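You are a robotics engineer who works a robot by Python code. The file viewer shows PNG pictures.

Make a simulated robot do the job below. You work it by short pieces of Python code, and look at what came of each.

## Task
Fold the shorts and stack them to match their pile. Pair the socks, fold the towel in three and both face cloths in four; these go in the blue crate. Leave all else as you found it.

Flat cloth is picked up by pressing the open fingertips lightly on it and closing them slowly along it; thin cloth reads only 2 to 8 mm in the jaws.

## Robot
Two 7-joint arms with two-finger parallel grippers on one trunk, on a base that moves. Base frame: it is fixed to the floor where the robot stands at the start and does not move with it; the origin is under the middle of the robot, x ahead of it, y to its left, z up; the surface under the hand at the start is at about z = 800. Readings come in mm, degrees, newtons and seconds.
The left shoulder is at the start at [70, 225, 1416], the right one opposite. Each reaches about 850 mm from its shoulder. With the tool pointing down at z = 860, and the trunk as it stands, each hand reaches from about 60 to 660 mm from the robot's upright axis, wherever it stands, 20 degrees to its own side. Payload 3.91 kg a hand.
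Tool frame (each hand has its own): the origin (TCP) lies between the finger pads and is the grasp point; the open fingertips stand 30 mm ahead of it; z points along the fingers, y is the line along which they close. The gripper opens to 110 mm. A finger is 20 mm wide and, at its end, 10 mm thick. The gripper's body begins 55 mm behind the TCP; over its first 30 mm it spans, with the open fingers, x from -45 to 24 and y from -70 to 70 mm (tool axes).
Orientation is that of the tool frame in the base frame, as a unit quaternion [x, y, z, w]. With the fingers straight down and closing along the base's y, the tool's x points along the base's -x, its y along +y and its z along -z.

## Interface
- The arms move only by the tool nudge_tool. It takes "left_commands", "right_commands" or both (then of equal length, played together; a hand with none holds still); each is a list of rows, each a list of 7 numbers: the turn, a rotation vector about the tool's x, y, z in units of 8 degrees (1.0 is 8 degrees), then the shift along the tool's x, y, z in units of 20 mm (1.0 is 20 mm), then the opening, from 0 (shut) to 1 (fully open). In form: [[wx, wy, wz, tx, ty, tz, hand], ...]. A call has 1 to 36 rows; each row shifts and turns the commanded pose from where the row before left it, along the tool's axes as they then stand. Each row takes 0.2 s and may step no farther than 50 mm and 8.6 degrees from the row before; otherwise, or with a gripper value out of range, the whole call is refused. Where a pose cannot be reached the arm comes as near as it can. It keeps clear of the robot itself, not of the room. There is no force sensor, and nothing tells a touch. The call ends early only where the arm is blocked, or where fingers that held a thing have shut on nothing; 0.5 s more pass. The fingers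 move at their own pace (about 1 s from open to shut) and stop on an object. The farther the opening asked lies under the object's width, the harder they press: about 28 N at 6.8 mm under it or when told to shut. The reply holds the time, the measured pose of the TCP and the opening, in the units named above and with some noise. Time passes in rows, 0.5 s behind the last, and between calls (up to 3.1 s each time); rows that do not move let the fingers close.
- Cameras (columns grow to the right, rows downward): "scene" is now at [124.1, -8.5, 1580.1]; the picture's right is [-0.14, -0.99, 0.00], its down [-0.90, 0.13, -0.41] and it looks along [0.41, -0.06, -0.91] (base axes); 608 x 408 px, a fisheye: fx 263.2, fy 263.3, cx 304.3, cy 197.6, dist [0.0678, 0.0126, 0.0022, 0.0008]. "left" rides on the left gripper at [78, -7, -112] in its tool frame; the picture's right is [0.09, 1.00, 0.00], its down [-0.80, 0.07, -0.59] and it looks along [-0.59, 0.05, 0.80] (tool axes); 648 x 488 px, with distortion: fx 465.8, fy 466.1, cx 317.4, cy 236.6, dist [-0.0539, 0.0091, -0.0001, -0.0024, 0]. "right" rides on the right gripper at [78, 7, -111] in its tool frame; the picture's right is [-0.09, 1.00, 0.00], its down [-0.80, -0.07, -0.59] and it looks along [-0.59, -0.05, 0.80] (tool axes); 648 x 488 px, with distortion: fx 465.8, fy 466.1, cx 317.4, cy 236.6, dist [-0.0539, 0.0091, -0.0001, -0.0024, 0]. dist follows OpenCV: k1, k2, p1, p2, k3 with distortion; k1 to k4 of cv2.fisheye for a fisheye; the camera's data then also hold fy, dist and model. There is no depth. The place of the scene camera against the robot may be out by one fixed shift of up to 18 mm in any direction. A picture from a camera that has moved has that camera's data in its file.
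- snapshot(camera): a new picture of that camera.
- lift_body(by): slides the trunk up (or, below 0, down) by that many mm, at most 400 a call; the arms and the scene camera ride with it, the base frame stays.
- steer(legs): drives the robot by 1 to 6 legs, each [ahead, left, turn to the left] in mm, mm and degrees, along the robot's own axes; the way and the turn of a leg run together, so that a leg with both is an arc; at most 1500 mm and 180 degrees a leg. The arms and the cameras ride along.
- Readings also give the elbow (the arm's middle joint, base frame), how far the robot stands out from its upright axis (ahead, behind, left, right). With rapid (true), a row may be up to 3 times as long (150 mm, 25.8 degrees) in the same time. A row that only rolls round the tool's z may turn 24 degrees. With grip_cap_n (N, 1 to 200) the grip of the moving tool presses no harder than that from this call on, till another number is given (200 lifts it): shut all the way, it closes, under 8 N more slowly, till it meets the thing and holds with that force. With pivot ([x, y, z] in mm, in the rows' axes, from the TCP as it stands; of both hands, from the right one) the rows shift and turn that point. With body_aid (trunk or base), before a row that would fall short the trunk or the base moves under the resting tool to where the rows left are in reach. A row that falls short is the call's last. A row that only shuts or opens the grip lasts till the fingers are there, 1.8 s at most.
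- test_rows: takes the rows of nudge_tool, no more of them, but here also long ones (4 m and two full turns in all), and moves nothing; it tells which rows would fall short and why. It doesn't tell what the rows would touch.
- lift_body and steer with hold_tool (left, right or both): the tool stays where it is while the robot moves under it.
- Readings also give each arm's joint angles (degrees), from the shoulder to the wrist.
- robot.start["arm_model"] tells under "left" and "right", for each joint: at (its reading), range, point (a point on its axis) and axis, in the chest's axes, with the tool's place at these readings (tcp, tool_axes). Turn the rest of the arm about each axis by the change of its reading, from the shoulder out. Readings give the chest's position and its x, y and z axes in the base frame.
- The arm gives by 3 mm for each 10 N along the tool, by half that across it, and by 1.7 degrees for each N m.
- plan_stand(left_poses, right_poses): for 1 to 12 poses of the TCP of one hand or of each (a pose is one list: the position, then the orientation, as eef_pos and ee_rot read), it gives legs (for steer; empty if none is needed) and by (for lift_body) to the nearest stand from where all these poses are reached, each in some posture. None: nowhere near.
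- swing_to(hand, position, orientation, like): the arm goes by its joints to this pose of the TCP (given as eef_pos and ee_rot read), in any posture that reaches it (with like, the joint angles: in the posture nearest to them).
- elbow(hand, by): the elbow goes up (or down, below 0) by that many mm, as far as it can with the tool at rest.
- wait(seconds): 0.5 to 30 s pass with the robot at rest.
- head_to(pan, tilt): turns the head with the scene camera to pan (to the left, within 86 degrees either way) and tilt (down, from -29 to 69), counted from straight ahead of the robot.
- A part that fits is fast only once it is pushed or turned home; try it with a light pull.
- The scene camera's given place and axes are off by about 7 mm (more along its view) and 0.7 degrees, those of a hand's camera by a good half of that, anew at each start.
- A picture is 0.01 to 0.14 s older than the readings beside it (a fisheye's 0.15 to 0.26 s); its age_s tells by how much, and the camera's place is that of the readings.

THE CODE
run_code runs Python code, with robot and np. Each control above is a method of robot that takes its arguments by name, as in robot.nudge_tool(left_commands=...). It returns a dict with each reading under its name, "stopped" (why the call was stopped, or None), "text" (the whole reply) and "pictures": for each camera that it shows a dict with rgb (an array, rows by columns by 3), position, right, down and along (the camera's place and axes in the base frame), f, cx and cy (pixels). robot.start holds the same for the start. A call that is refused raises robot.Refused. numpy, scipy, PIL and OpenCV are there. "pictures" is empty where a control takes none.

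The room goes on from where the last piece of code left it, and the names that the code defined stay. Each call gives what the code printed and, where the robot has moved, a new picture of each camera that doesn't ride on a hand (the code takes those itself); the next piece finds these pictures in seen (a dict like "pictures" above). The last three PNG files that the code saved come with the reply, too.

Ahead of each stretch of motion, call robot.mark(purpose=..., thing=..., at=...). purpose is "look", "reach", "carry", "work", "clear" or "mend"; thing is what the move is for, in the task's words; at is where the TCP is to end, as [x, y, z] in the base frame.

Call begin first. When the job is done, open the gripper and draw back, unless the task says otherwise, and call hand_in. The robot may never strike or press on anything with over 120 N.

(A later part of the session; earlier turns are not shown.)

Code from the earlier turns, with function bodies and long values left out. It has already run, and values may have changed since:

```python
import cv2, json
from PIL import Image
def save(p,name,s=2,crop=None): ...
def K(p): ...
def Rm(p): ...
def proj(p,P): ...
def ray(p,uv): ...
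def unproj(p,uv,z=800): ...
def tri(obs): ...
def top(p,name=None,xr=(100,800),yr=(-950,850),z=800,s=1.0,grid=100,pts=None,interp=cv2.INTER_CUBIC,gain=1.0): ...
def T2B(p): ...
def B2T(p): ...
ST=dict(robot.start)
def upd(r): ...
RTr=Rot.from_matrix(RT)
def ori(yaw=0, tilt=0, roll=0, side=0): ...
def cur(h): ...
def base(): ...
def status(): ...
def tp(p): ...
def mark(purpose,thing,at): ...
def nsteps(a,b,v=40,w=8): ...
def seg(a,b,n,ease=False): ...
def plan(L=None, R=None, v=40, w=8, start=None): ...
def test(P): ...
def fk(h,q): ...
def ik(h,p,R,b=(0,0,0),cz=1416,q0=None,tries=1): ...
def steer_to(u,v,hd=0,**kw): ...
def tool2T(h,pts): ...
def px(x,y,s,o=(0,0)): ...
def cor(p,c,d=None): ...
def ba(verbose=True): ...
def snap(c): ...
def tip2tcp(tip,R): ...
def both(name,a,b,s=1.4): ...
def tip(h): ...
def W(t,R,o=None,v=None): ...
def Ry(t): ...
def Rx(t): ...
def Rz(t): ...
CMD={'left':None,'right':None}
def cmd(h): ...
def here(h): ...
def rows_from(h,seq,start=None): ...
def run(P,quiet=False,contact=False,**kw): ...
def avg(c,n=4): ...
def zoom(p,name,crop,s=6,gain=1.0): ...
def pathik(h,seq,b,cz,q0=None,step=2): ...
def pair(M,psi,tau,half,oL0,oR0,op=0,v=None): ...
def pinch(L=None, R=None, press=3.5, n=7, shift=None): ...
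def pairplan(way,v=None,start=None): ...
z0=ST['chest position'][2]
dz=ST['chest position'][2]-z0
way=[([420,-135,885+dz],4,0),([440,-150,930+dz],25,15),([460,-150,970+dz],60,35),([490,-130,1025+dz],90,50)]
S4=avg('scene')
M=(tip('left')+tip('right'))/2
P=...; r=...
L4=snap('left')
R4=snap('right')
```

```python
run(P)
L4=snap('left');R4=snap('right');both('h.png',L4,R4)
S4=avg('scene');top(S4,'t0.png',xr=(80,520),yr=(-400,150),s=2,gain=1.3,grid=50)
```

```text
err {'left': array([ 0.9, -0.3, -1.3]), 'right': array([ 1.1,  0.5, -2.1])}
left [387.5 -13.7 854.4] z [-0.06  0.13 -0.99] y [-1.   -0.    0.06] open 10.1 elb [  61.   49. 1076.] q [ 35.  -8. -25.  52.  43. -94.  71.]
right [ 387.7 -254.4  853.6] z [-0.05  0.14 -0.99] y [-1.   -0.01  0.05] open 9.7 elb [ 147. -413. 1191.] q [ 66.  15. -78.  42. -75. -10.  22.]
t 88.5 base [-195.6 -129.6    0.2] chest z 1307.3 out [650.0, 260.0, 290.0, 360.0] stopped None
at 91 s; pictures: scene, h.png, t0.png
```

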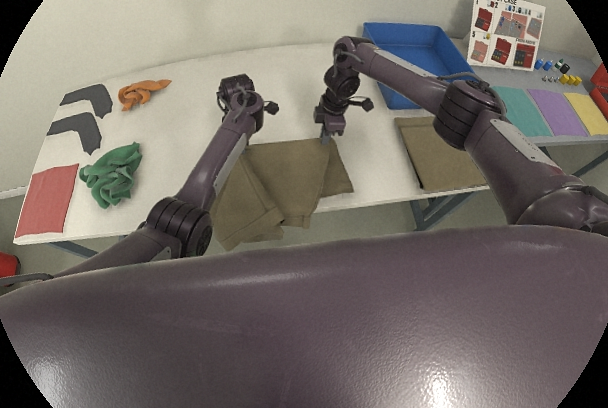

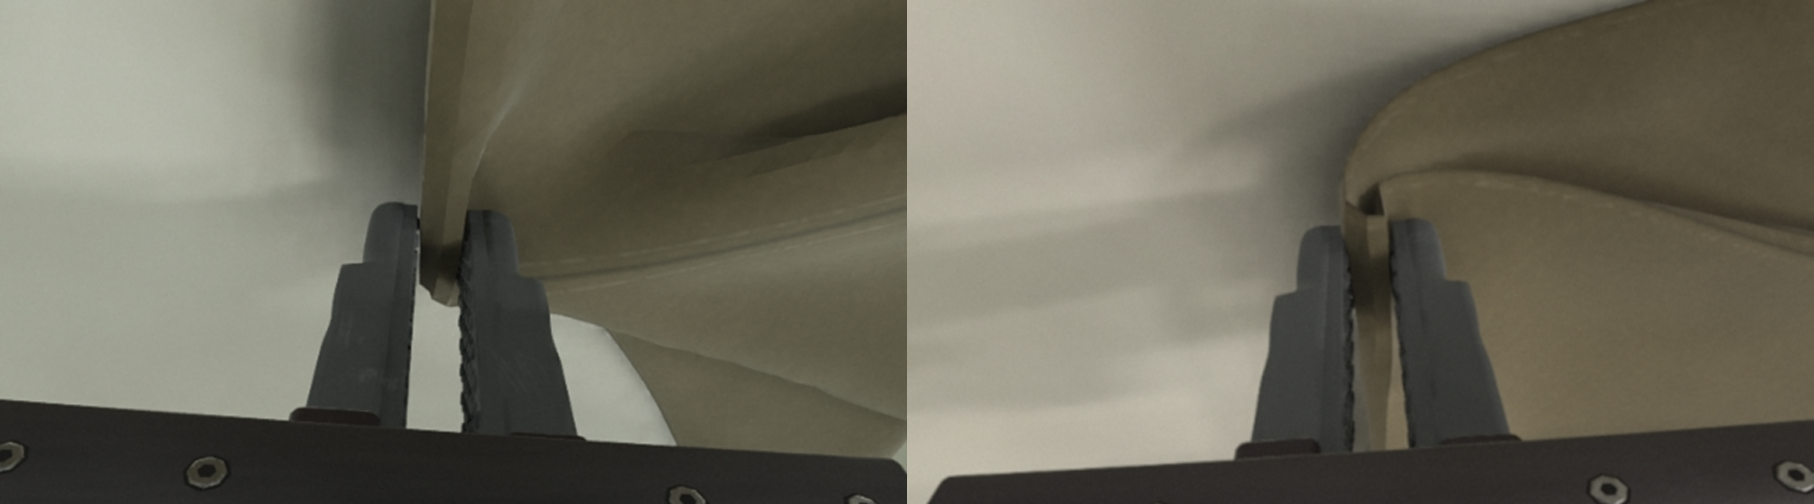

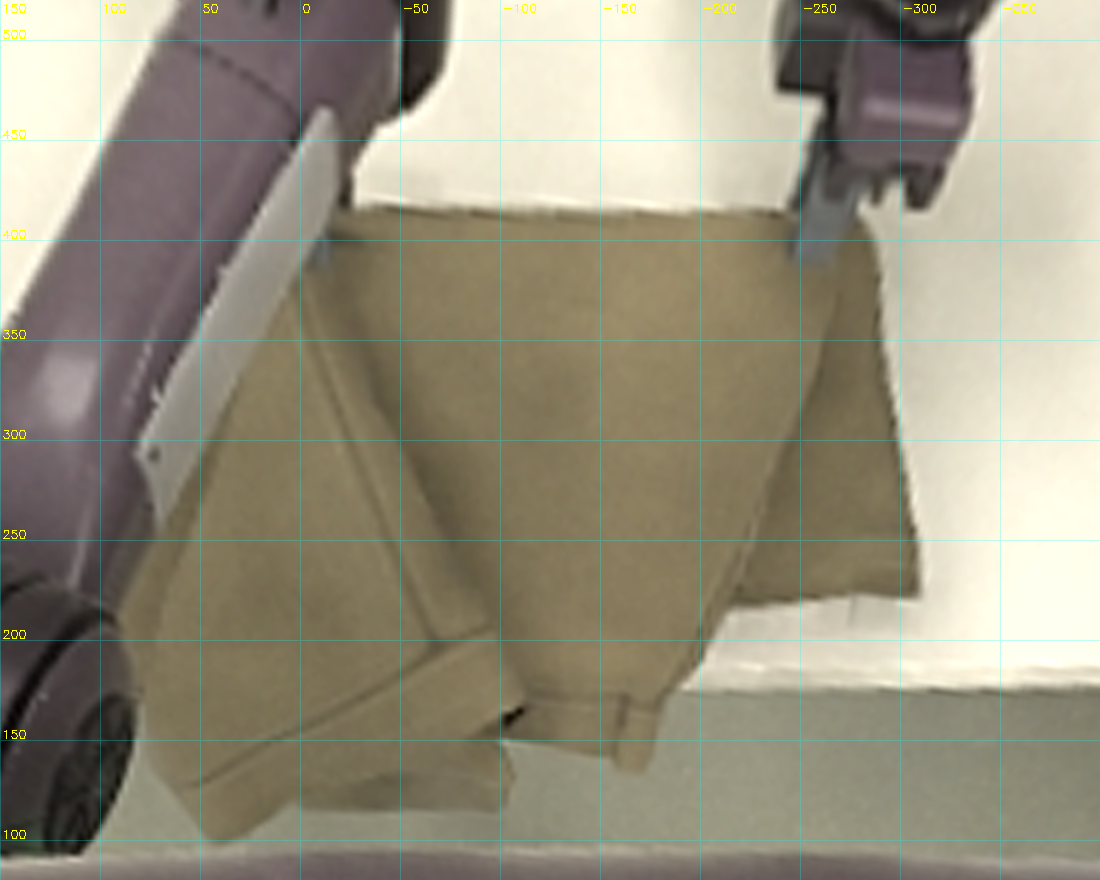

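```python
S4=avg('scene',8);zoom(S4,'c1.png',(195,120,370,260),9,1.6)
Image.fromarray(np.hstack([cv2.resize(np.clip(x['rgb'].astype(float)*1.7,0,255).astype(np.uint8)[:340,250:],None,fx=2.3,fy=2.3,interpolation=cv2.INTER_CUBIC) for x in(L4,R4)])).save('h.png')
```

```text
at 91 s; pictures: c1.png, h.png
```

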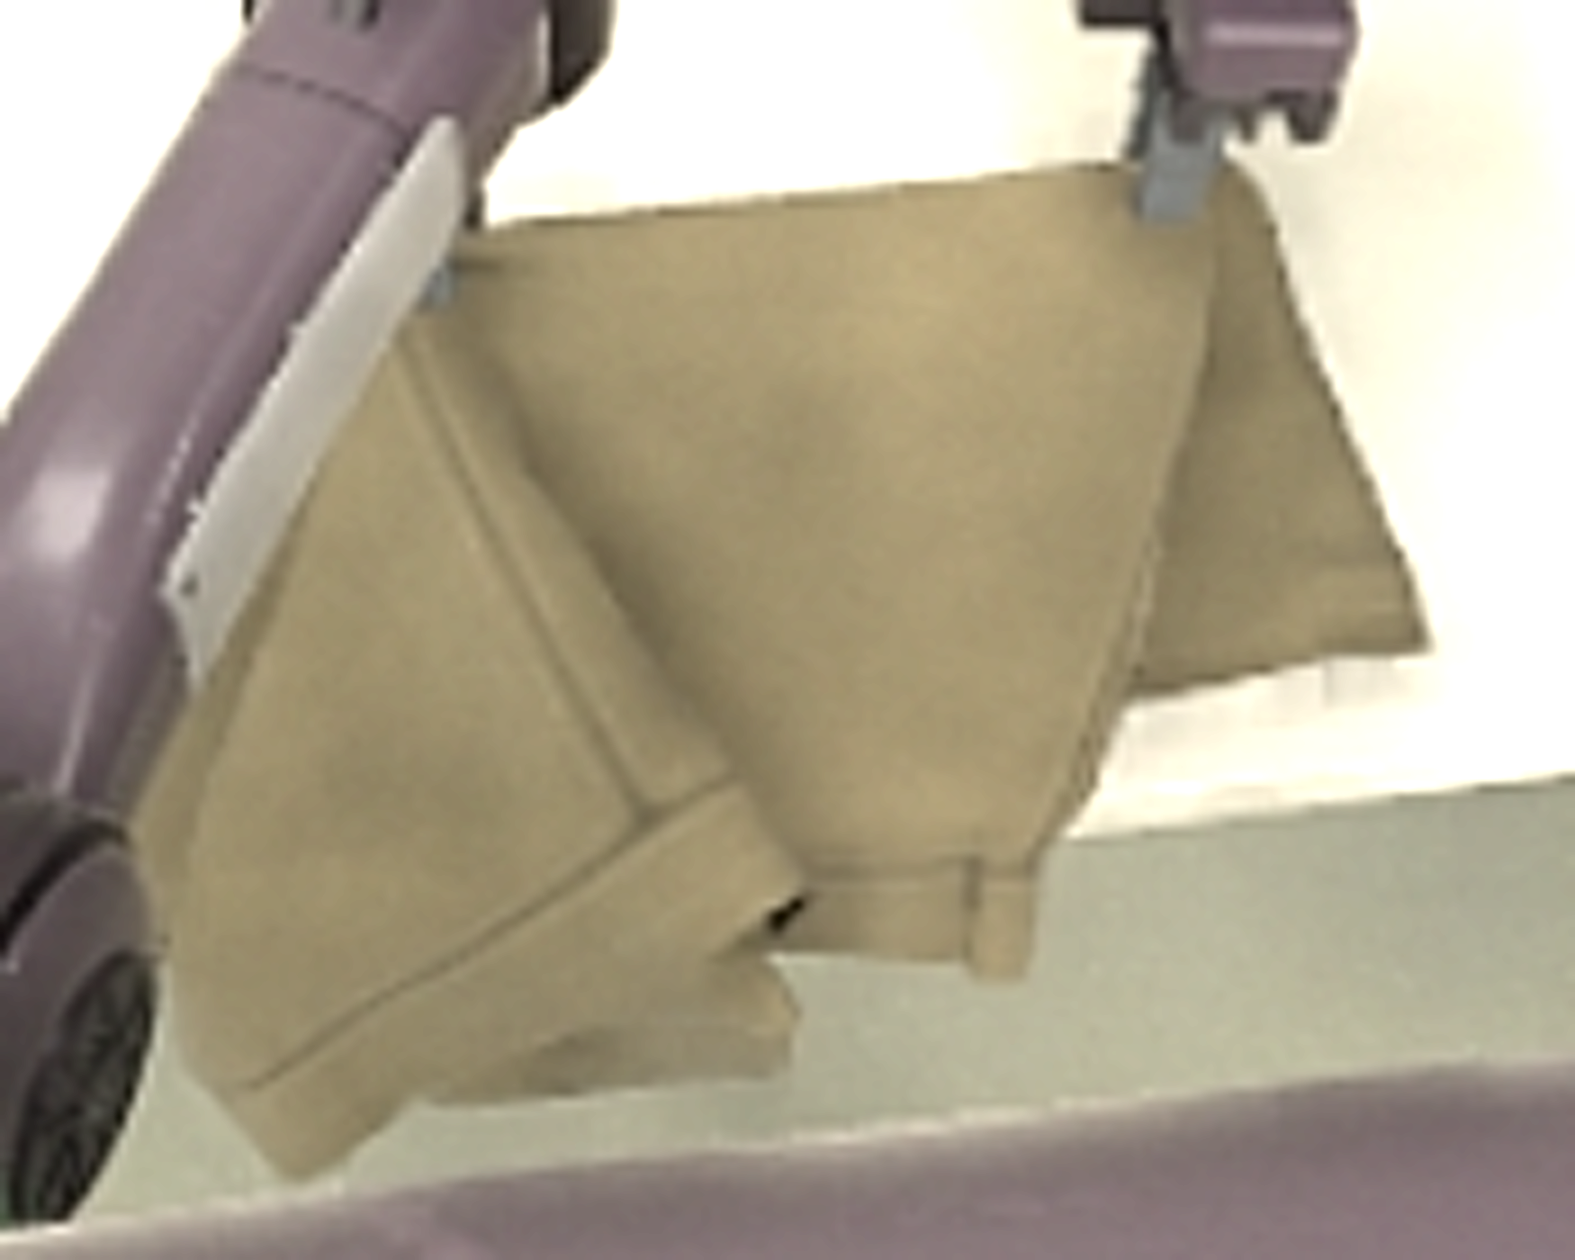

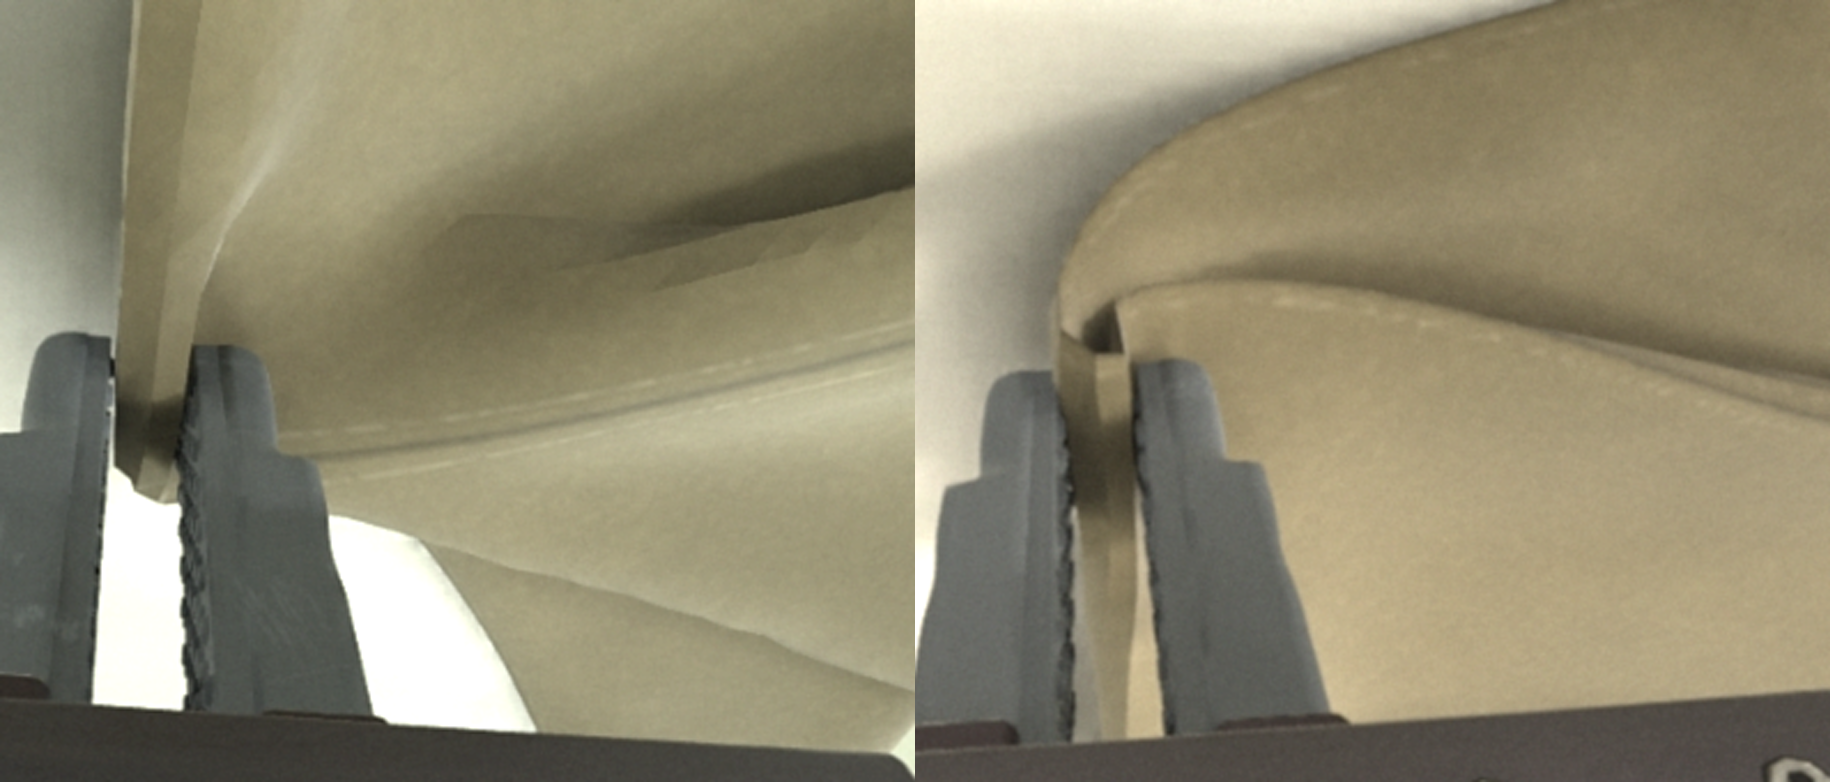

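```python
def eL(t,yaw=0): return Rz(yaw)*Ry(t)*ori(-90,0)   # edge grip, camera on the left
def eR(t,yaw=0): return Rz(yaw)*Ry(t)*ori(90,0)    # edge grip, camera on the right
tL=tip('left');tR=tip('right');_,RL=cur('left');_,RR=cur('right')
A=dict(L=[W(tL,RL,40,-3),W(tL+[0,0,25],RL,45,-2),W([330,10,915],ori(60,8),60,35)],R=[W(tR,RR,40,-3),W(tR+[0,0,25],RR,45,-2),W([330,-250,915],eR(8),60,35)])
P=plan(**A);r=test(P)
mark('clear','shorts',tip2tcp([330,-250,915],eR(8)))
run(P)
for t in(45,70):
    print(ik('left',tip2tcp([100,40,860],eL(t)),eL(t),b=base(),cz=1307,q0=[-20,30,0,100,0,-40,-70]),ik('right',tip2tcp([100,-165,860],eR(t)),eR(t),b=base(),cz=1307,q0=[-20,30,0,100,0,-40,70]))
```

```text
TEST {'left': 9, 'right': 9} every row is in reach
err {'left': array([-1.5,  0.6,  0.7]), 'right': array([-1. ,  0.6,  1.1])}
left [326.4   7.  945.4] z [ 0.07  0.12 -0.99] y [-0.87  0.5  -0.  ] open 60.1 elb [  11.  138. 1042.] q [  24.   10.  -35.   92.   39. -111.   53.]
right [ 324.8 -249.4  945.8] z [ 0.14  0.   -0.99] y [-0.99  0.01 -0.14] open 59.8 elb [ 136. -491. 1244.] q [ 76.  31. -89.  88. -79. -18.  56.]
t 95.3 base [-195.6 -129.6    0.2] chest z 1306.4 out [580.0, 260.0, 340.0, 430.0] stopped None
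(np.float64(0.0), array([-48.,  33., -35., 131.,  44., -30., -84.])) (np.float64(0.0), array([ -24.,   16.,  -67.,  118.,   73.,  -31., -101.]))
(np.float64(0.0), array([-58.,  16., -23., 117.,  29.,  13., -86.])) (np.float64(0.0), array([-27.,  18., -68., 103.,  70.,   2., -84.]))
at 95 s; pictures: scene
```

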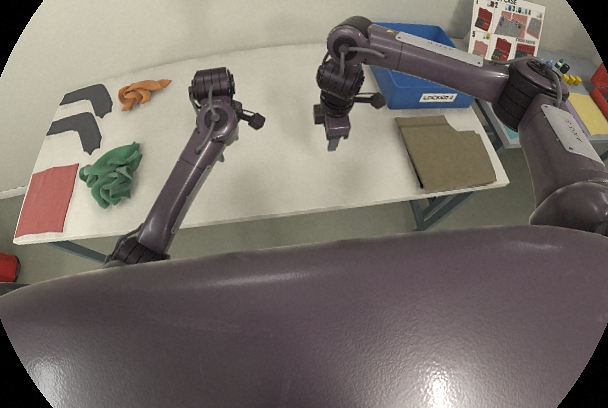

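```python
L4=snap('left');R4=snap('right');both('h.png',L4,R4)
S5=avg('scene',6);top(S5,'t0.png',xr=(100,980),yr=(-950,950),s=0.95)
for o,t in((ori(0,-25),[170,40,900]),(ori(-20,-20),[130,80,880]),(ori(-90,0),[110,130,880])):
    P=plan(L=[W(t,o,70)]);r=test(P)
```

```text
TEST {'left': 9} left hand would fall short: row 3, 4, 5, 6, 7, 8, 9 (row 3: joint 6 at its end (1 is at the shoulder); short by 5.0 mm and 2.0 degrees; another posture of the arm reaches the last pose; with body_aid the robot looks for a place from which the rows are in reach)
TEST {'left': 11} left hand would fall short: row 5, 6, 7, 8, 9, 10, 11 (row 5: joint 6 at its end (1 is at the shoulder); short by 18.0 mm and 8.0 degrees; another posture of the arm reaches the last pose; with body_aid the robot looks for a place from which the rows are in reach)
TEST {'left': 19} left hand would fall short: row 7, 8, 9, 10, 11, 12, 13, 14, 15, 16, 17, 19 (row 7: the arm would meet the robot's body; short by 12.0 mm and 7.0 degrees; another posture of the arm reaches the last pose; with body_aid the robot looks for a place from which the rows are in reach)
at 95 s; pictures: scene, h.png, t0.png
```

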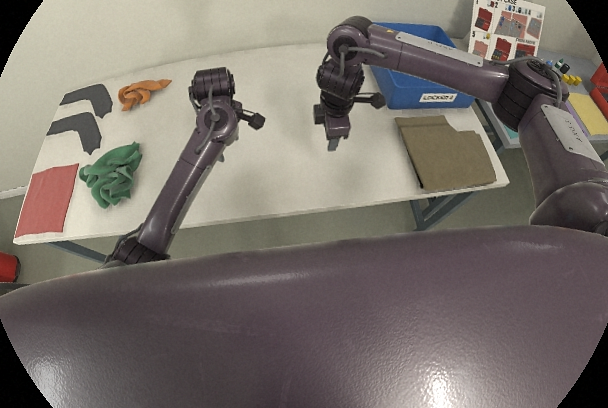

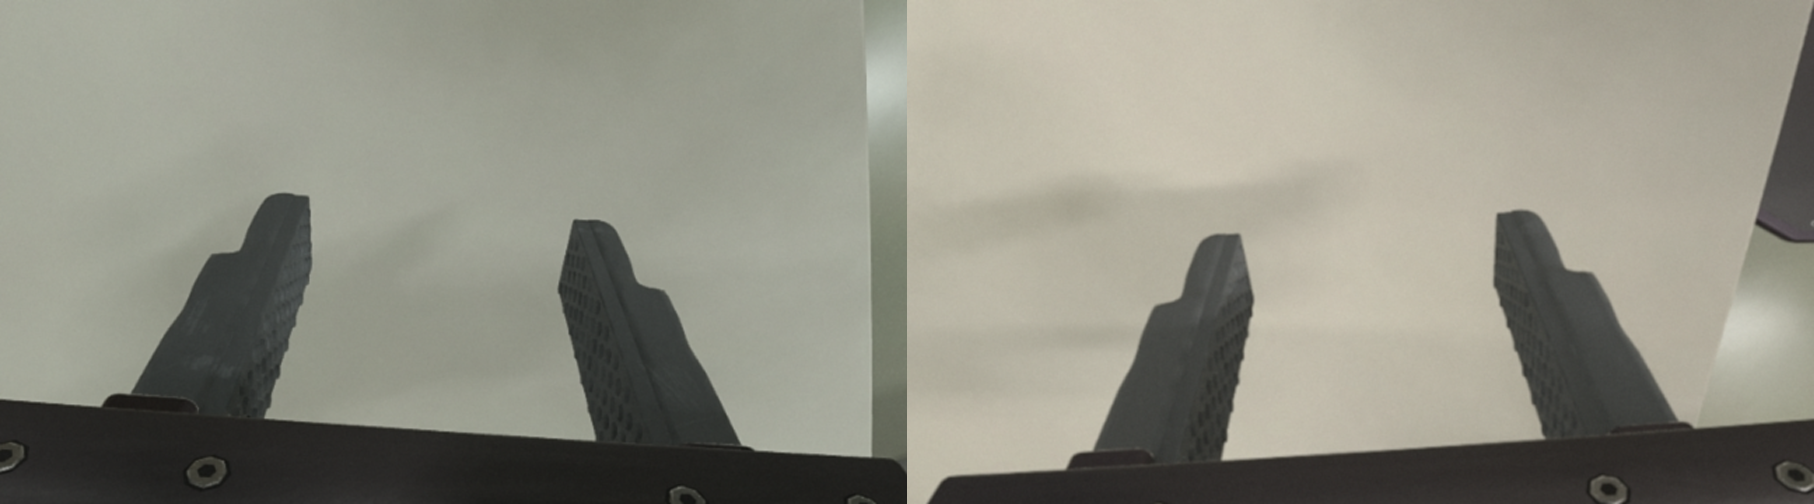

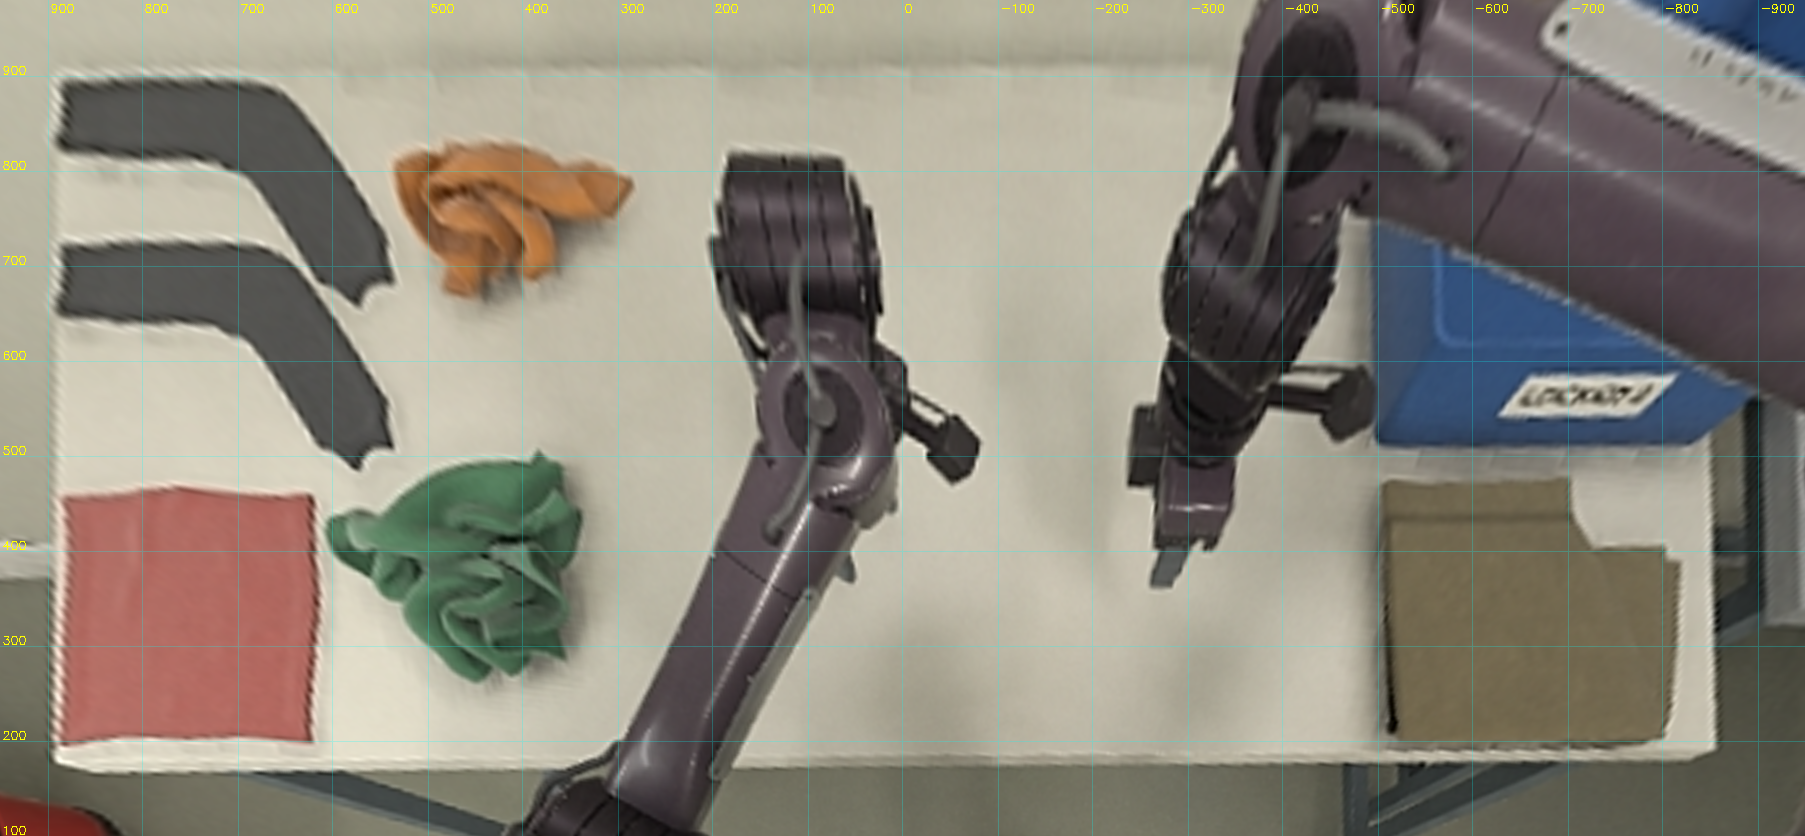

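```python
mark('mend','shorts',[70,-250,945])
steer_to(-450,-130,0)
S5=avg('scene',6);zoom(S5,'c1.png',(150,130,450,270),5,1.4)
L4=snap('left');R4=snap('right');both('h.png',L4,R4)
```

```text
leg [-2.544e+02  0.000e+00 -2.000e-01] dt 2.5
left [ 69.8   5.2 945.4] z [ 0.07  0.12 -0.99] y [-0.86  0.5  -0.  ] open 60.1 elb [-245.  138. 1042.] q [  24.   10.  -35.   92.   39. -111.   53.]
right [  67.6 -251.4  946.1] z [ 0.13 -0.   -0.99] y [-0.99  0.01 -0.13] open 59.8 elb [-121. -493. 1244.] q [ 76.  31. -89.  88. -79. -18.  56.]
t 97.8 base [-4.483e+02 -1.282e+02 -1.000e-01] chest z 1306.4 out [580.0, 260.0, 340.0, 430.0] stopped None
at 98 s; pictures: scene, c1.png, h.png
```

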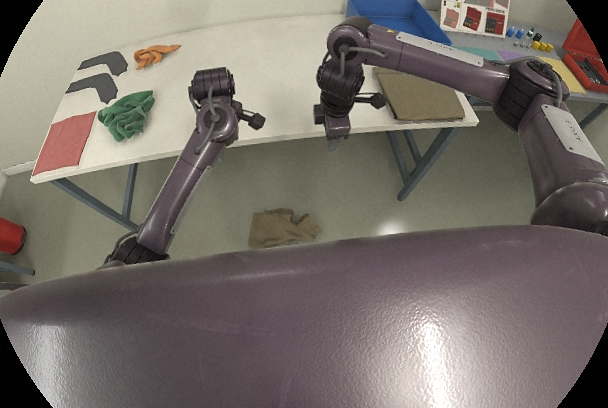

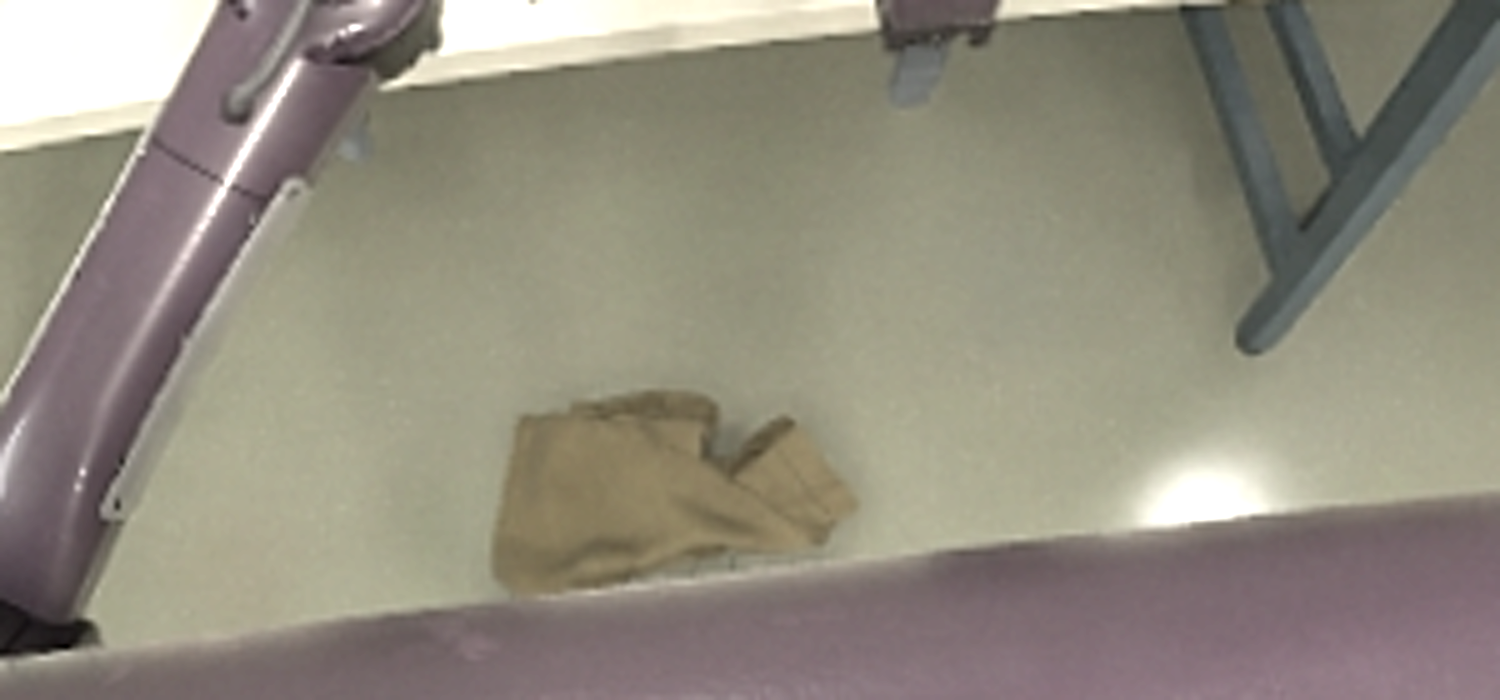

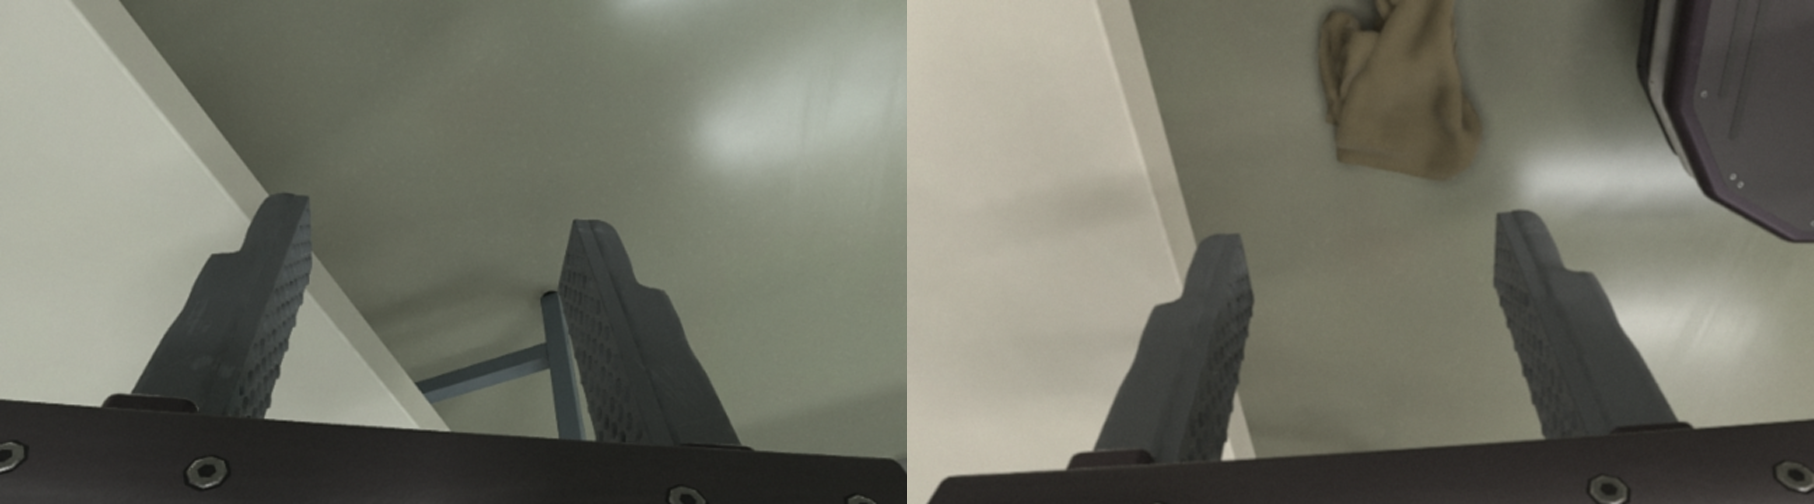

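```python
def swing(h,t,o,like=None,is_tip=True):
    p=tip2tcp(t,o) if is_tip else np.array(t,float)
    kw=dict(hand=h,position=[float(a) for a in T2B(p)],orientation=[float(a) for a in (RTr*o).as_quat()])
    if like is not None: kw['like']=[float(a) for a in like]
    r=upd(robot.swing_to(**kw)); CMD[h]=None; return r
b=base()
print(ik('right',tip2tcp([40,-230,890],ori(20,0)),ori(20,0),b=b,cz=1306,q0=[15,15,-20,100,0,-100,20]))
print(ik('left',tip2tcp([20,130,890],ori(-15,0)),ori(-15,0),b=b,cz=1306,q0=[15,15,0,100,0,-100,0]))
mark('mend','shorts',[100,-150,60])
swing('right',[40,-230,890],ori(20,0),like=[20,10,-25,95,10,-100,20])
P=plan(L=[W([20,130,890],ori(-15,0),60,35)]);r=test(P)
if 'every row' in r['text']: run(P,quiet=True)
status()
if ST['stands out'][0]+base()[0]<160:
    upd(robot.lift_body(by=-400.)); upd(robot.lift_body(by=-220.)); status()
L5=snap('left');R5=snap('right');both('h.png',L5,R5)
S5=avg('scene',6);top(S5,'t0.png',xr=(-50,330),yr=(-300,280),z=15,s=2.2,grid=50,gain=1.4)
```

```text
(np.float64(0.0), array([  12.,   -5.,  -14.,   94.,   -6., -108.,    0.]))
(np.float64(0.0), array([   6.,   -1.,    7.,  103.,   -4., -109.,  -18.]))
Traceback (most recent call last):
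  File "code40", line 11, in <module>
    swing('right',[40,-230,890],ori(20,0),like=[20,10,-25,95,10,-100,20])
    ~~~~~^^^^^^^^^^^^^^^^^^^^^^^^^^^^^^^^^^^^^^^^^^^^^^^^^^^^^^^^^^^^^^^^
  File "code40", line 6, in swing
    r=upd(robot.swing_to(**kw)); CMD[h]=None; return r
          ~~~~~~~~~~~~~~^^^^^^
Refused: it found no way there; nothing moved
at 98 s; pictures: scene
```

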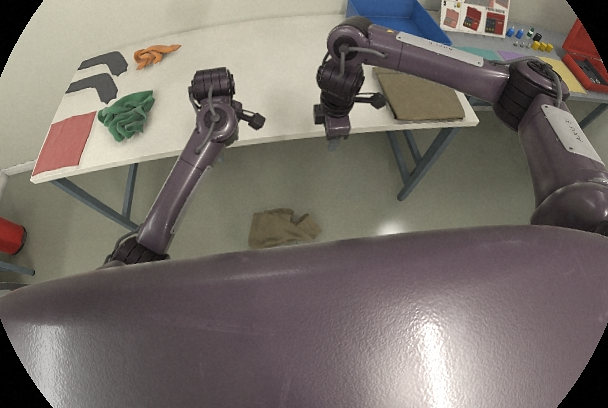

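```python
P=plan(L=[W([20,130,880],ori(-15,3),60,35)],R=[W([45,-230,880],ori(20,5),60,35)]);r=test(P)
if 'every row' in r['text']:
    run(P)
```

```text
TEST {'left': 10, 'right': 10} left hand would fall short: row 7, 8, 9, 10 (row 7: the arm would meet the robot's body; short by 7.0 mm and 4.0 degrees; another posture of the arm reaches the last pose; with body_aid the robot looks for a place from which the rows are in reach)
at 98 s; pictures: scene
```

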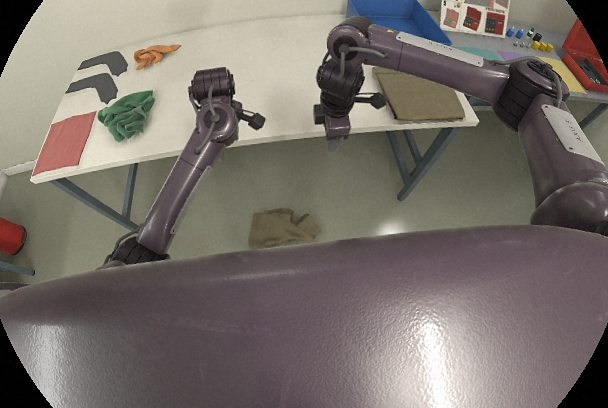

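```python
def tryrun(P,**kw):
    r=test(P)
    if 'every row' in r['text']: return run(P,**kw)
    return False
ok=False
for lt,ly in((8,0),(12,10),(15,20)):
    P=plan(L=[W([50,110,880],ori(ly,lt),60,35)],R=[W([45,-230,880],ori(20,5),60,35)])
    ok=tryrun(P)
    if ok: break
if ok and ST['stands out'][0]+base()[0]<160:
    upd(robot.lift_body(by=-400.)); upd(robot.lift_body(by=-200.)); status()
    L5=snap('left');R5=snap('right');both('h.png',L5,R5)
    S5=avg('scene',6);top(S5,'t0.png',xr=(-50,330),yr=(-300,280),z=15,s=2.2,grid=50,gain=1.4)
```

```text
TEST {'left': 9, 'right': 9} left hand would fall short: row 9 (row 9: the arm would meet the robot's body; short by 13.0 mm and 7.0 degrees; another posture of the arm reaches the last pose; with body_aid the robot looks for a place from which the rows are in reach)
TEST {'left': 9, 'right': 9} every row is in reach
err {'left': array([0.2, 0.2, 0.3]), 'right': array([ 0.1,  0.1, -0.6])}
left [ 44.  109.1 909.6] z [ 0.21  0.04 -0.98] y [-0.18  0.98 -0.  ] open 60.1 elb [-349.  106. 1008.] q [  2.   2.   0. 105.  -2. -96.  12.]
right [  42.6 -230.8  909.3] z [ 0.08  0.03 -1.  ] y [-0.34  0.94  0.  ] open 59.8 elb [-119. -483. 1235.] q [ 75.  29. -94.  88. -74. -16. 127.]
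t 100.9 base [-4.482e+02 -1.283e+02 -1.000e-01] chest z 1306.5 out [550.0, 260.0, 300.0, 420.0] stopped None
left [ 44.4 109.  310.3] z [ 0.21  0.04 -0.98] y [-0.18  0.98 -0.  ] open 60.1 elb [-346.  106.  409.] q [  3.   2.   0. 105.  -2. -96.  12.]
right [  42.9 -231.4  310.2] z [ 0.08  0.03 -1.  ] y [-0.34  0.94  0.  ] open 59.8 elb [-118. -483.  639.] q [ 76.  29. -95.  88. -73. -15. 127.]
t 109.4 base [-4.482e+02 -1.283e+02 -1.000e-01] chest z 706.8 out [550.0, 260.0, 300.0, 420.0] stopped None
at 109 s; pictures: scene, h.png, t0.png
```

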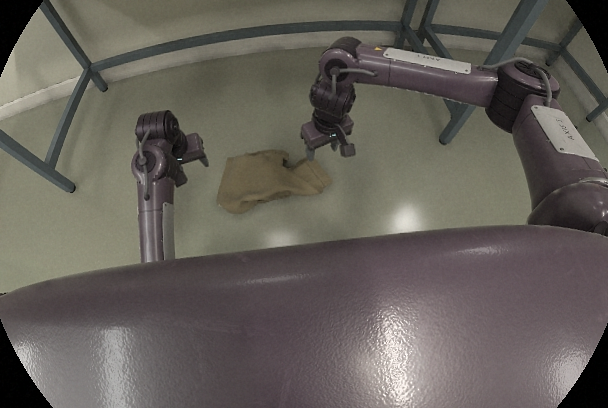

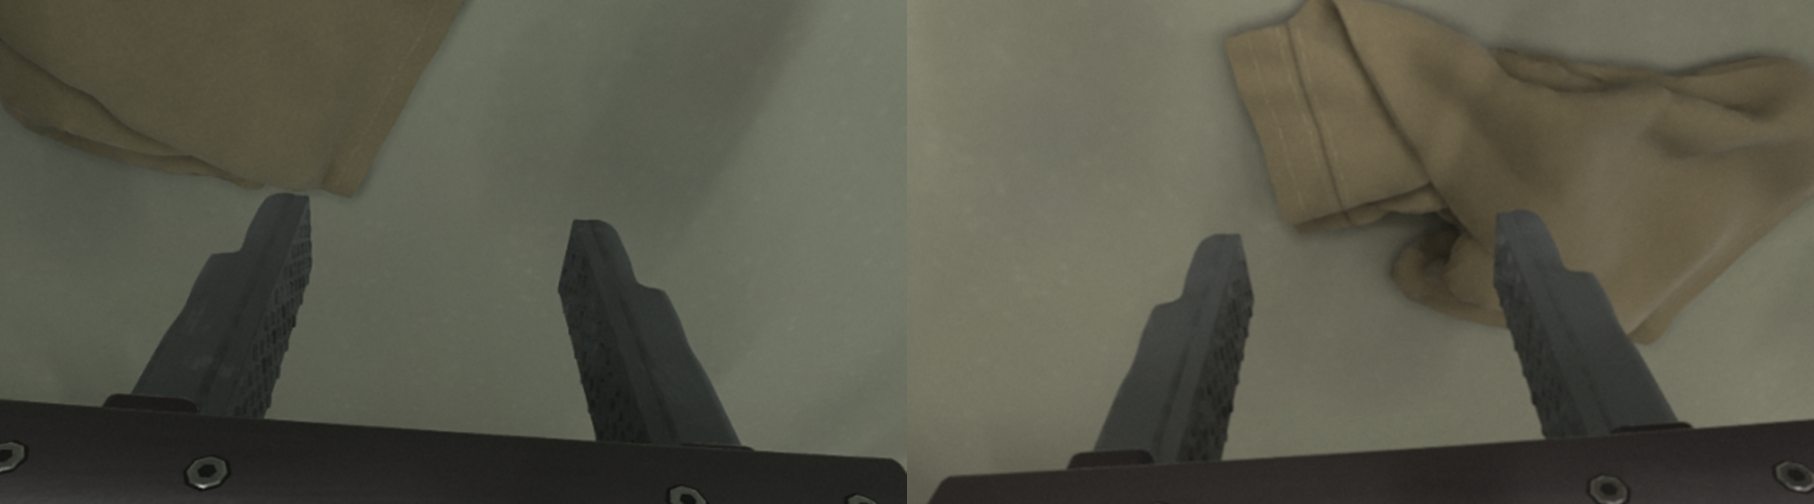

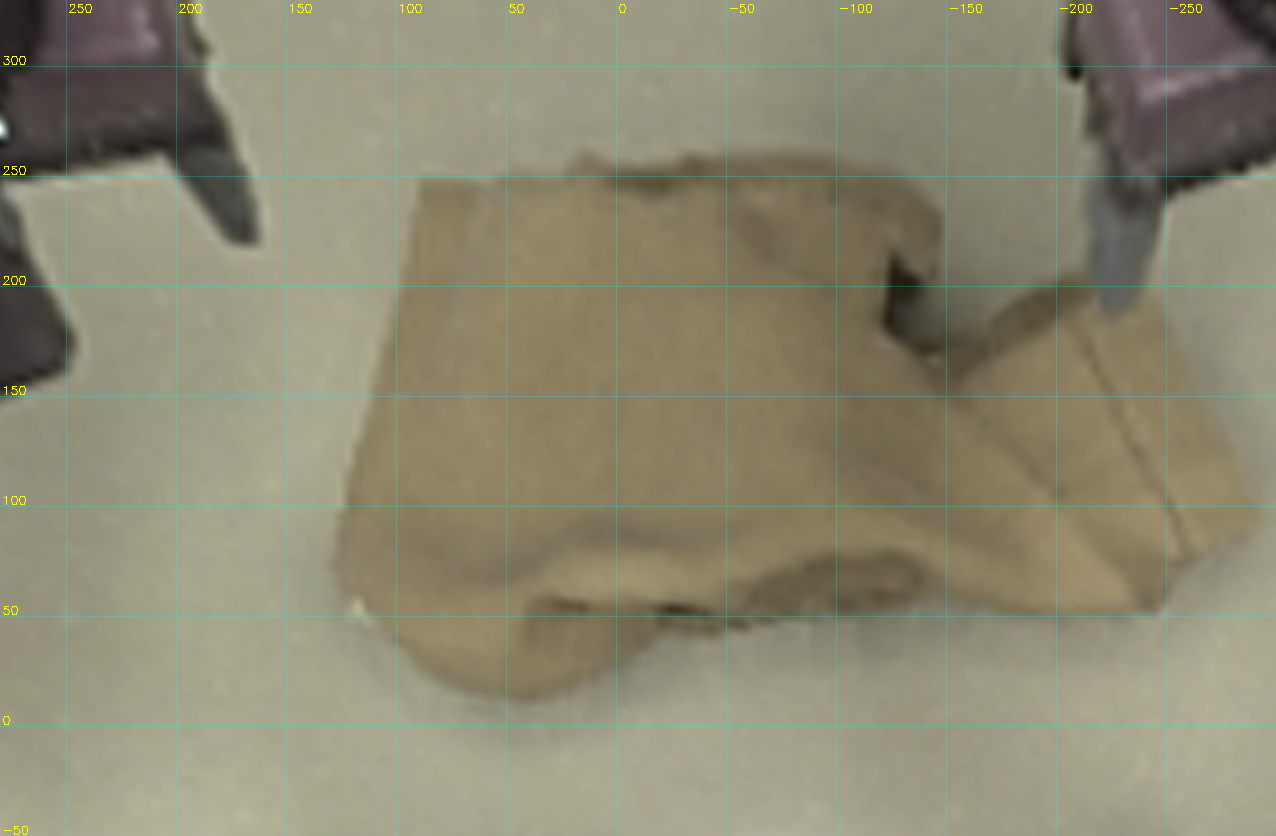

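```python
R5=avg('right',4);zoom(R5,'c1.png',(200,0,450,200),5,1.6)
top(R5,'t0.png',xr=(20,240),yr=(-330,-110),z=8,s=4,grid=20,gain=1.5)
print(tri([(R5,px(1226-907,38,1.4)),(S5,proj(S5,[90,-292,15])[0])]))
```

```text
(array([  93.32869756, -294.41224186,    7.04254413]), [array([1., 1.]), array([0.3, 0.1])])
at 109 s; pictures: c1.png, t0.png
```

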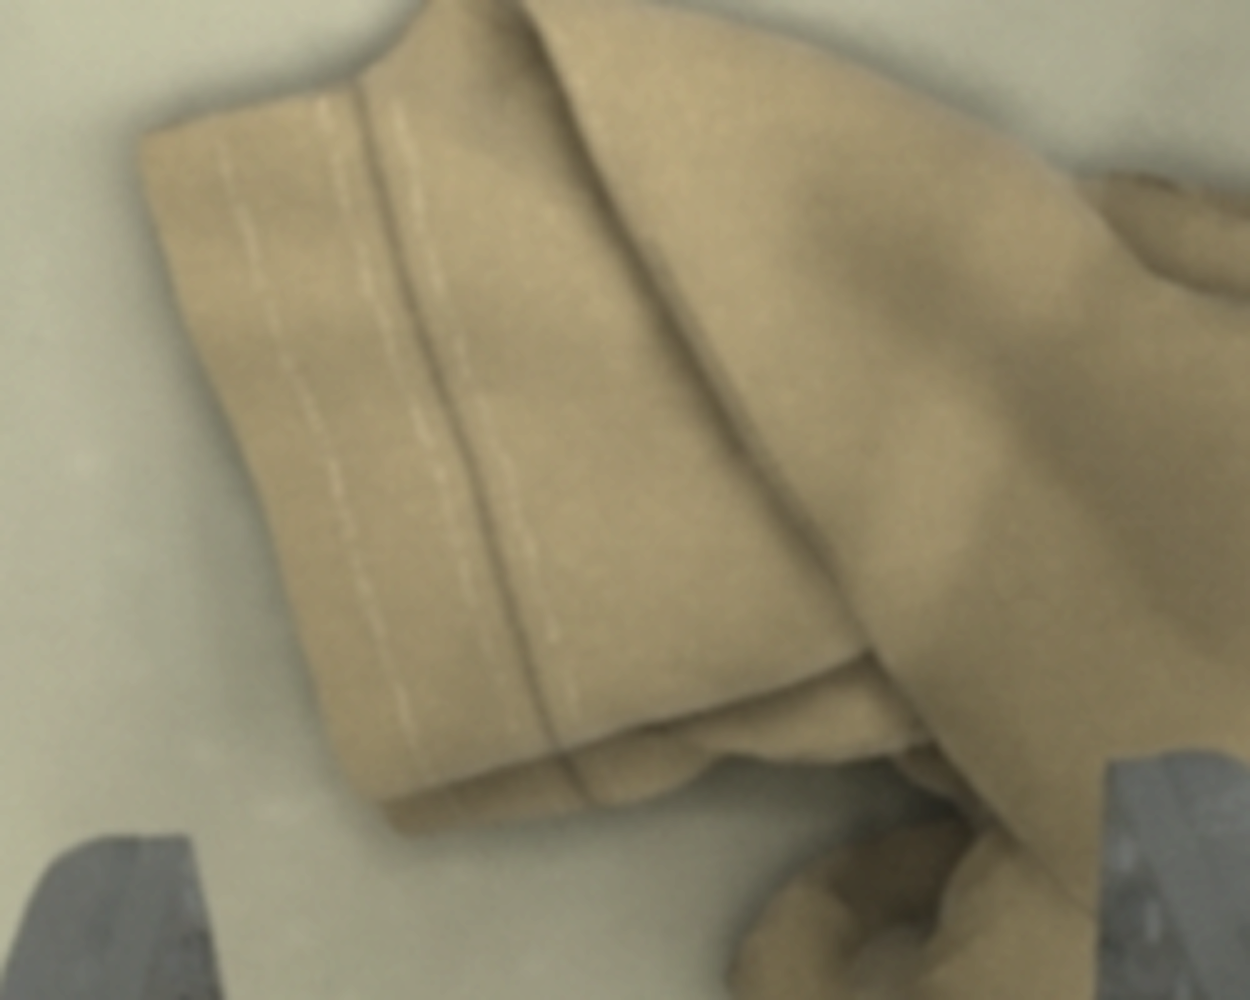

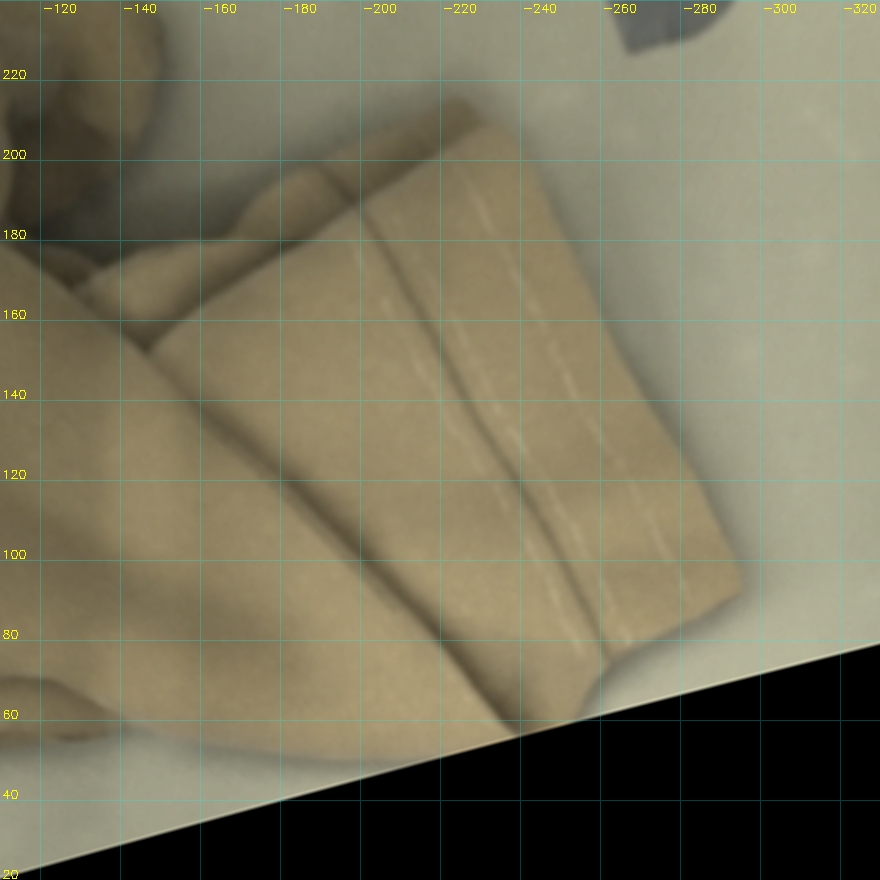

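```python
oF=ori(28,8)
mark('mend','shorts',tip2tcp([95,-272,4],oF))
upd(robot.elbow(hand='right',by=-200.)); status()
upd(robot.lift_body(by=-170.))
tryrun(plan(R=[W([92,-272,55],oF,46,30)]))
R5=avg('right',3);zoom(R5,'c1.png',(100,0,560,300),2.5,1.6)
top(R5,'t0.png',xr=(40,180),yr=(-330,-190),z=4,s=5,grid=20,gain=1.5)
```

```text
left [ 44.4 109.  310. ] z [ 0.21  0.04 -0.98] y [-0.18  0.98 -0.  ] open 60.1 elb [-346.  106.  408.] q [  3.   2.   0. 105.  -2. -96.  12.]
right [  42.6 -231.5  309.6] z [ 0.08  0.03 -1.  ] y [-0.34  0.94  0.  ] open 59.8 elb [-137. -480.  584.] q [ 62.  28. -75.  85. -84. -27. 121.]
t 110.5 base [-4.482e+02 -1.283e+02 -1.000e-01] chest z 706.5 out [560.0, 260.0, 300.0, 430.0] stopped None
TEST {'right': 6} every row is in reach
err {'right': array([ 1.4, -0.5,  0.2])}
left [ 43.9 108.6 232.9] z [ 0.21  0.04 -0.98] y [-0.18  0.98 -0.  ] open 60.1 elb [-346.  106.  332.] q [  3.   2.   0. 104.  -2. -95.  12.]
right [  89.7 -274.5   84.9] z [ 0.12  0.06 -0.99] y [-0.47  0.88 -0.  ] open 45.7 elb [-144. -455.  476.] q [ 57.  24. -88.  57. -54. -19.  88.]
t 114.4 base [-4.482e+02 -1.283e+02 -1.000e-01] chest z 630.5 out [580.0, 260.0, 300.0, 390.0] stopped None
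at 114 s; pictures: scene, c1.png, t0.png
```

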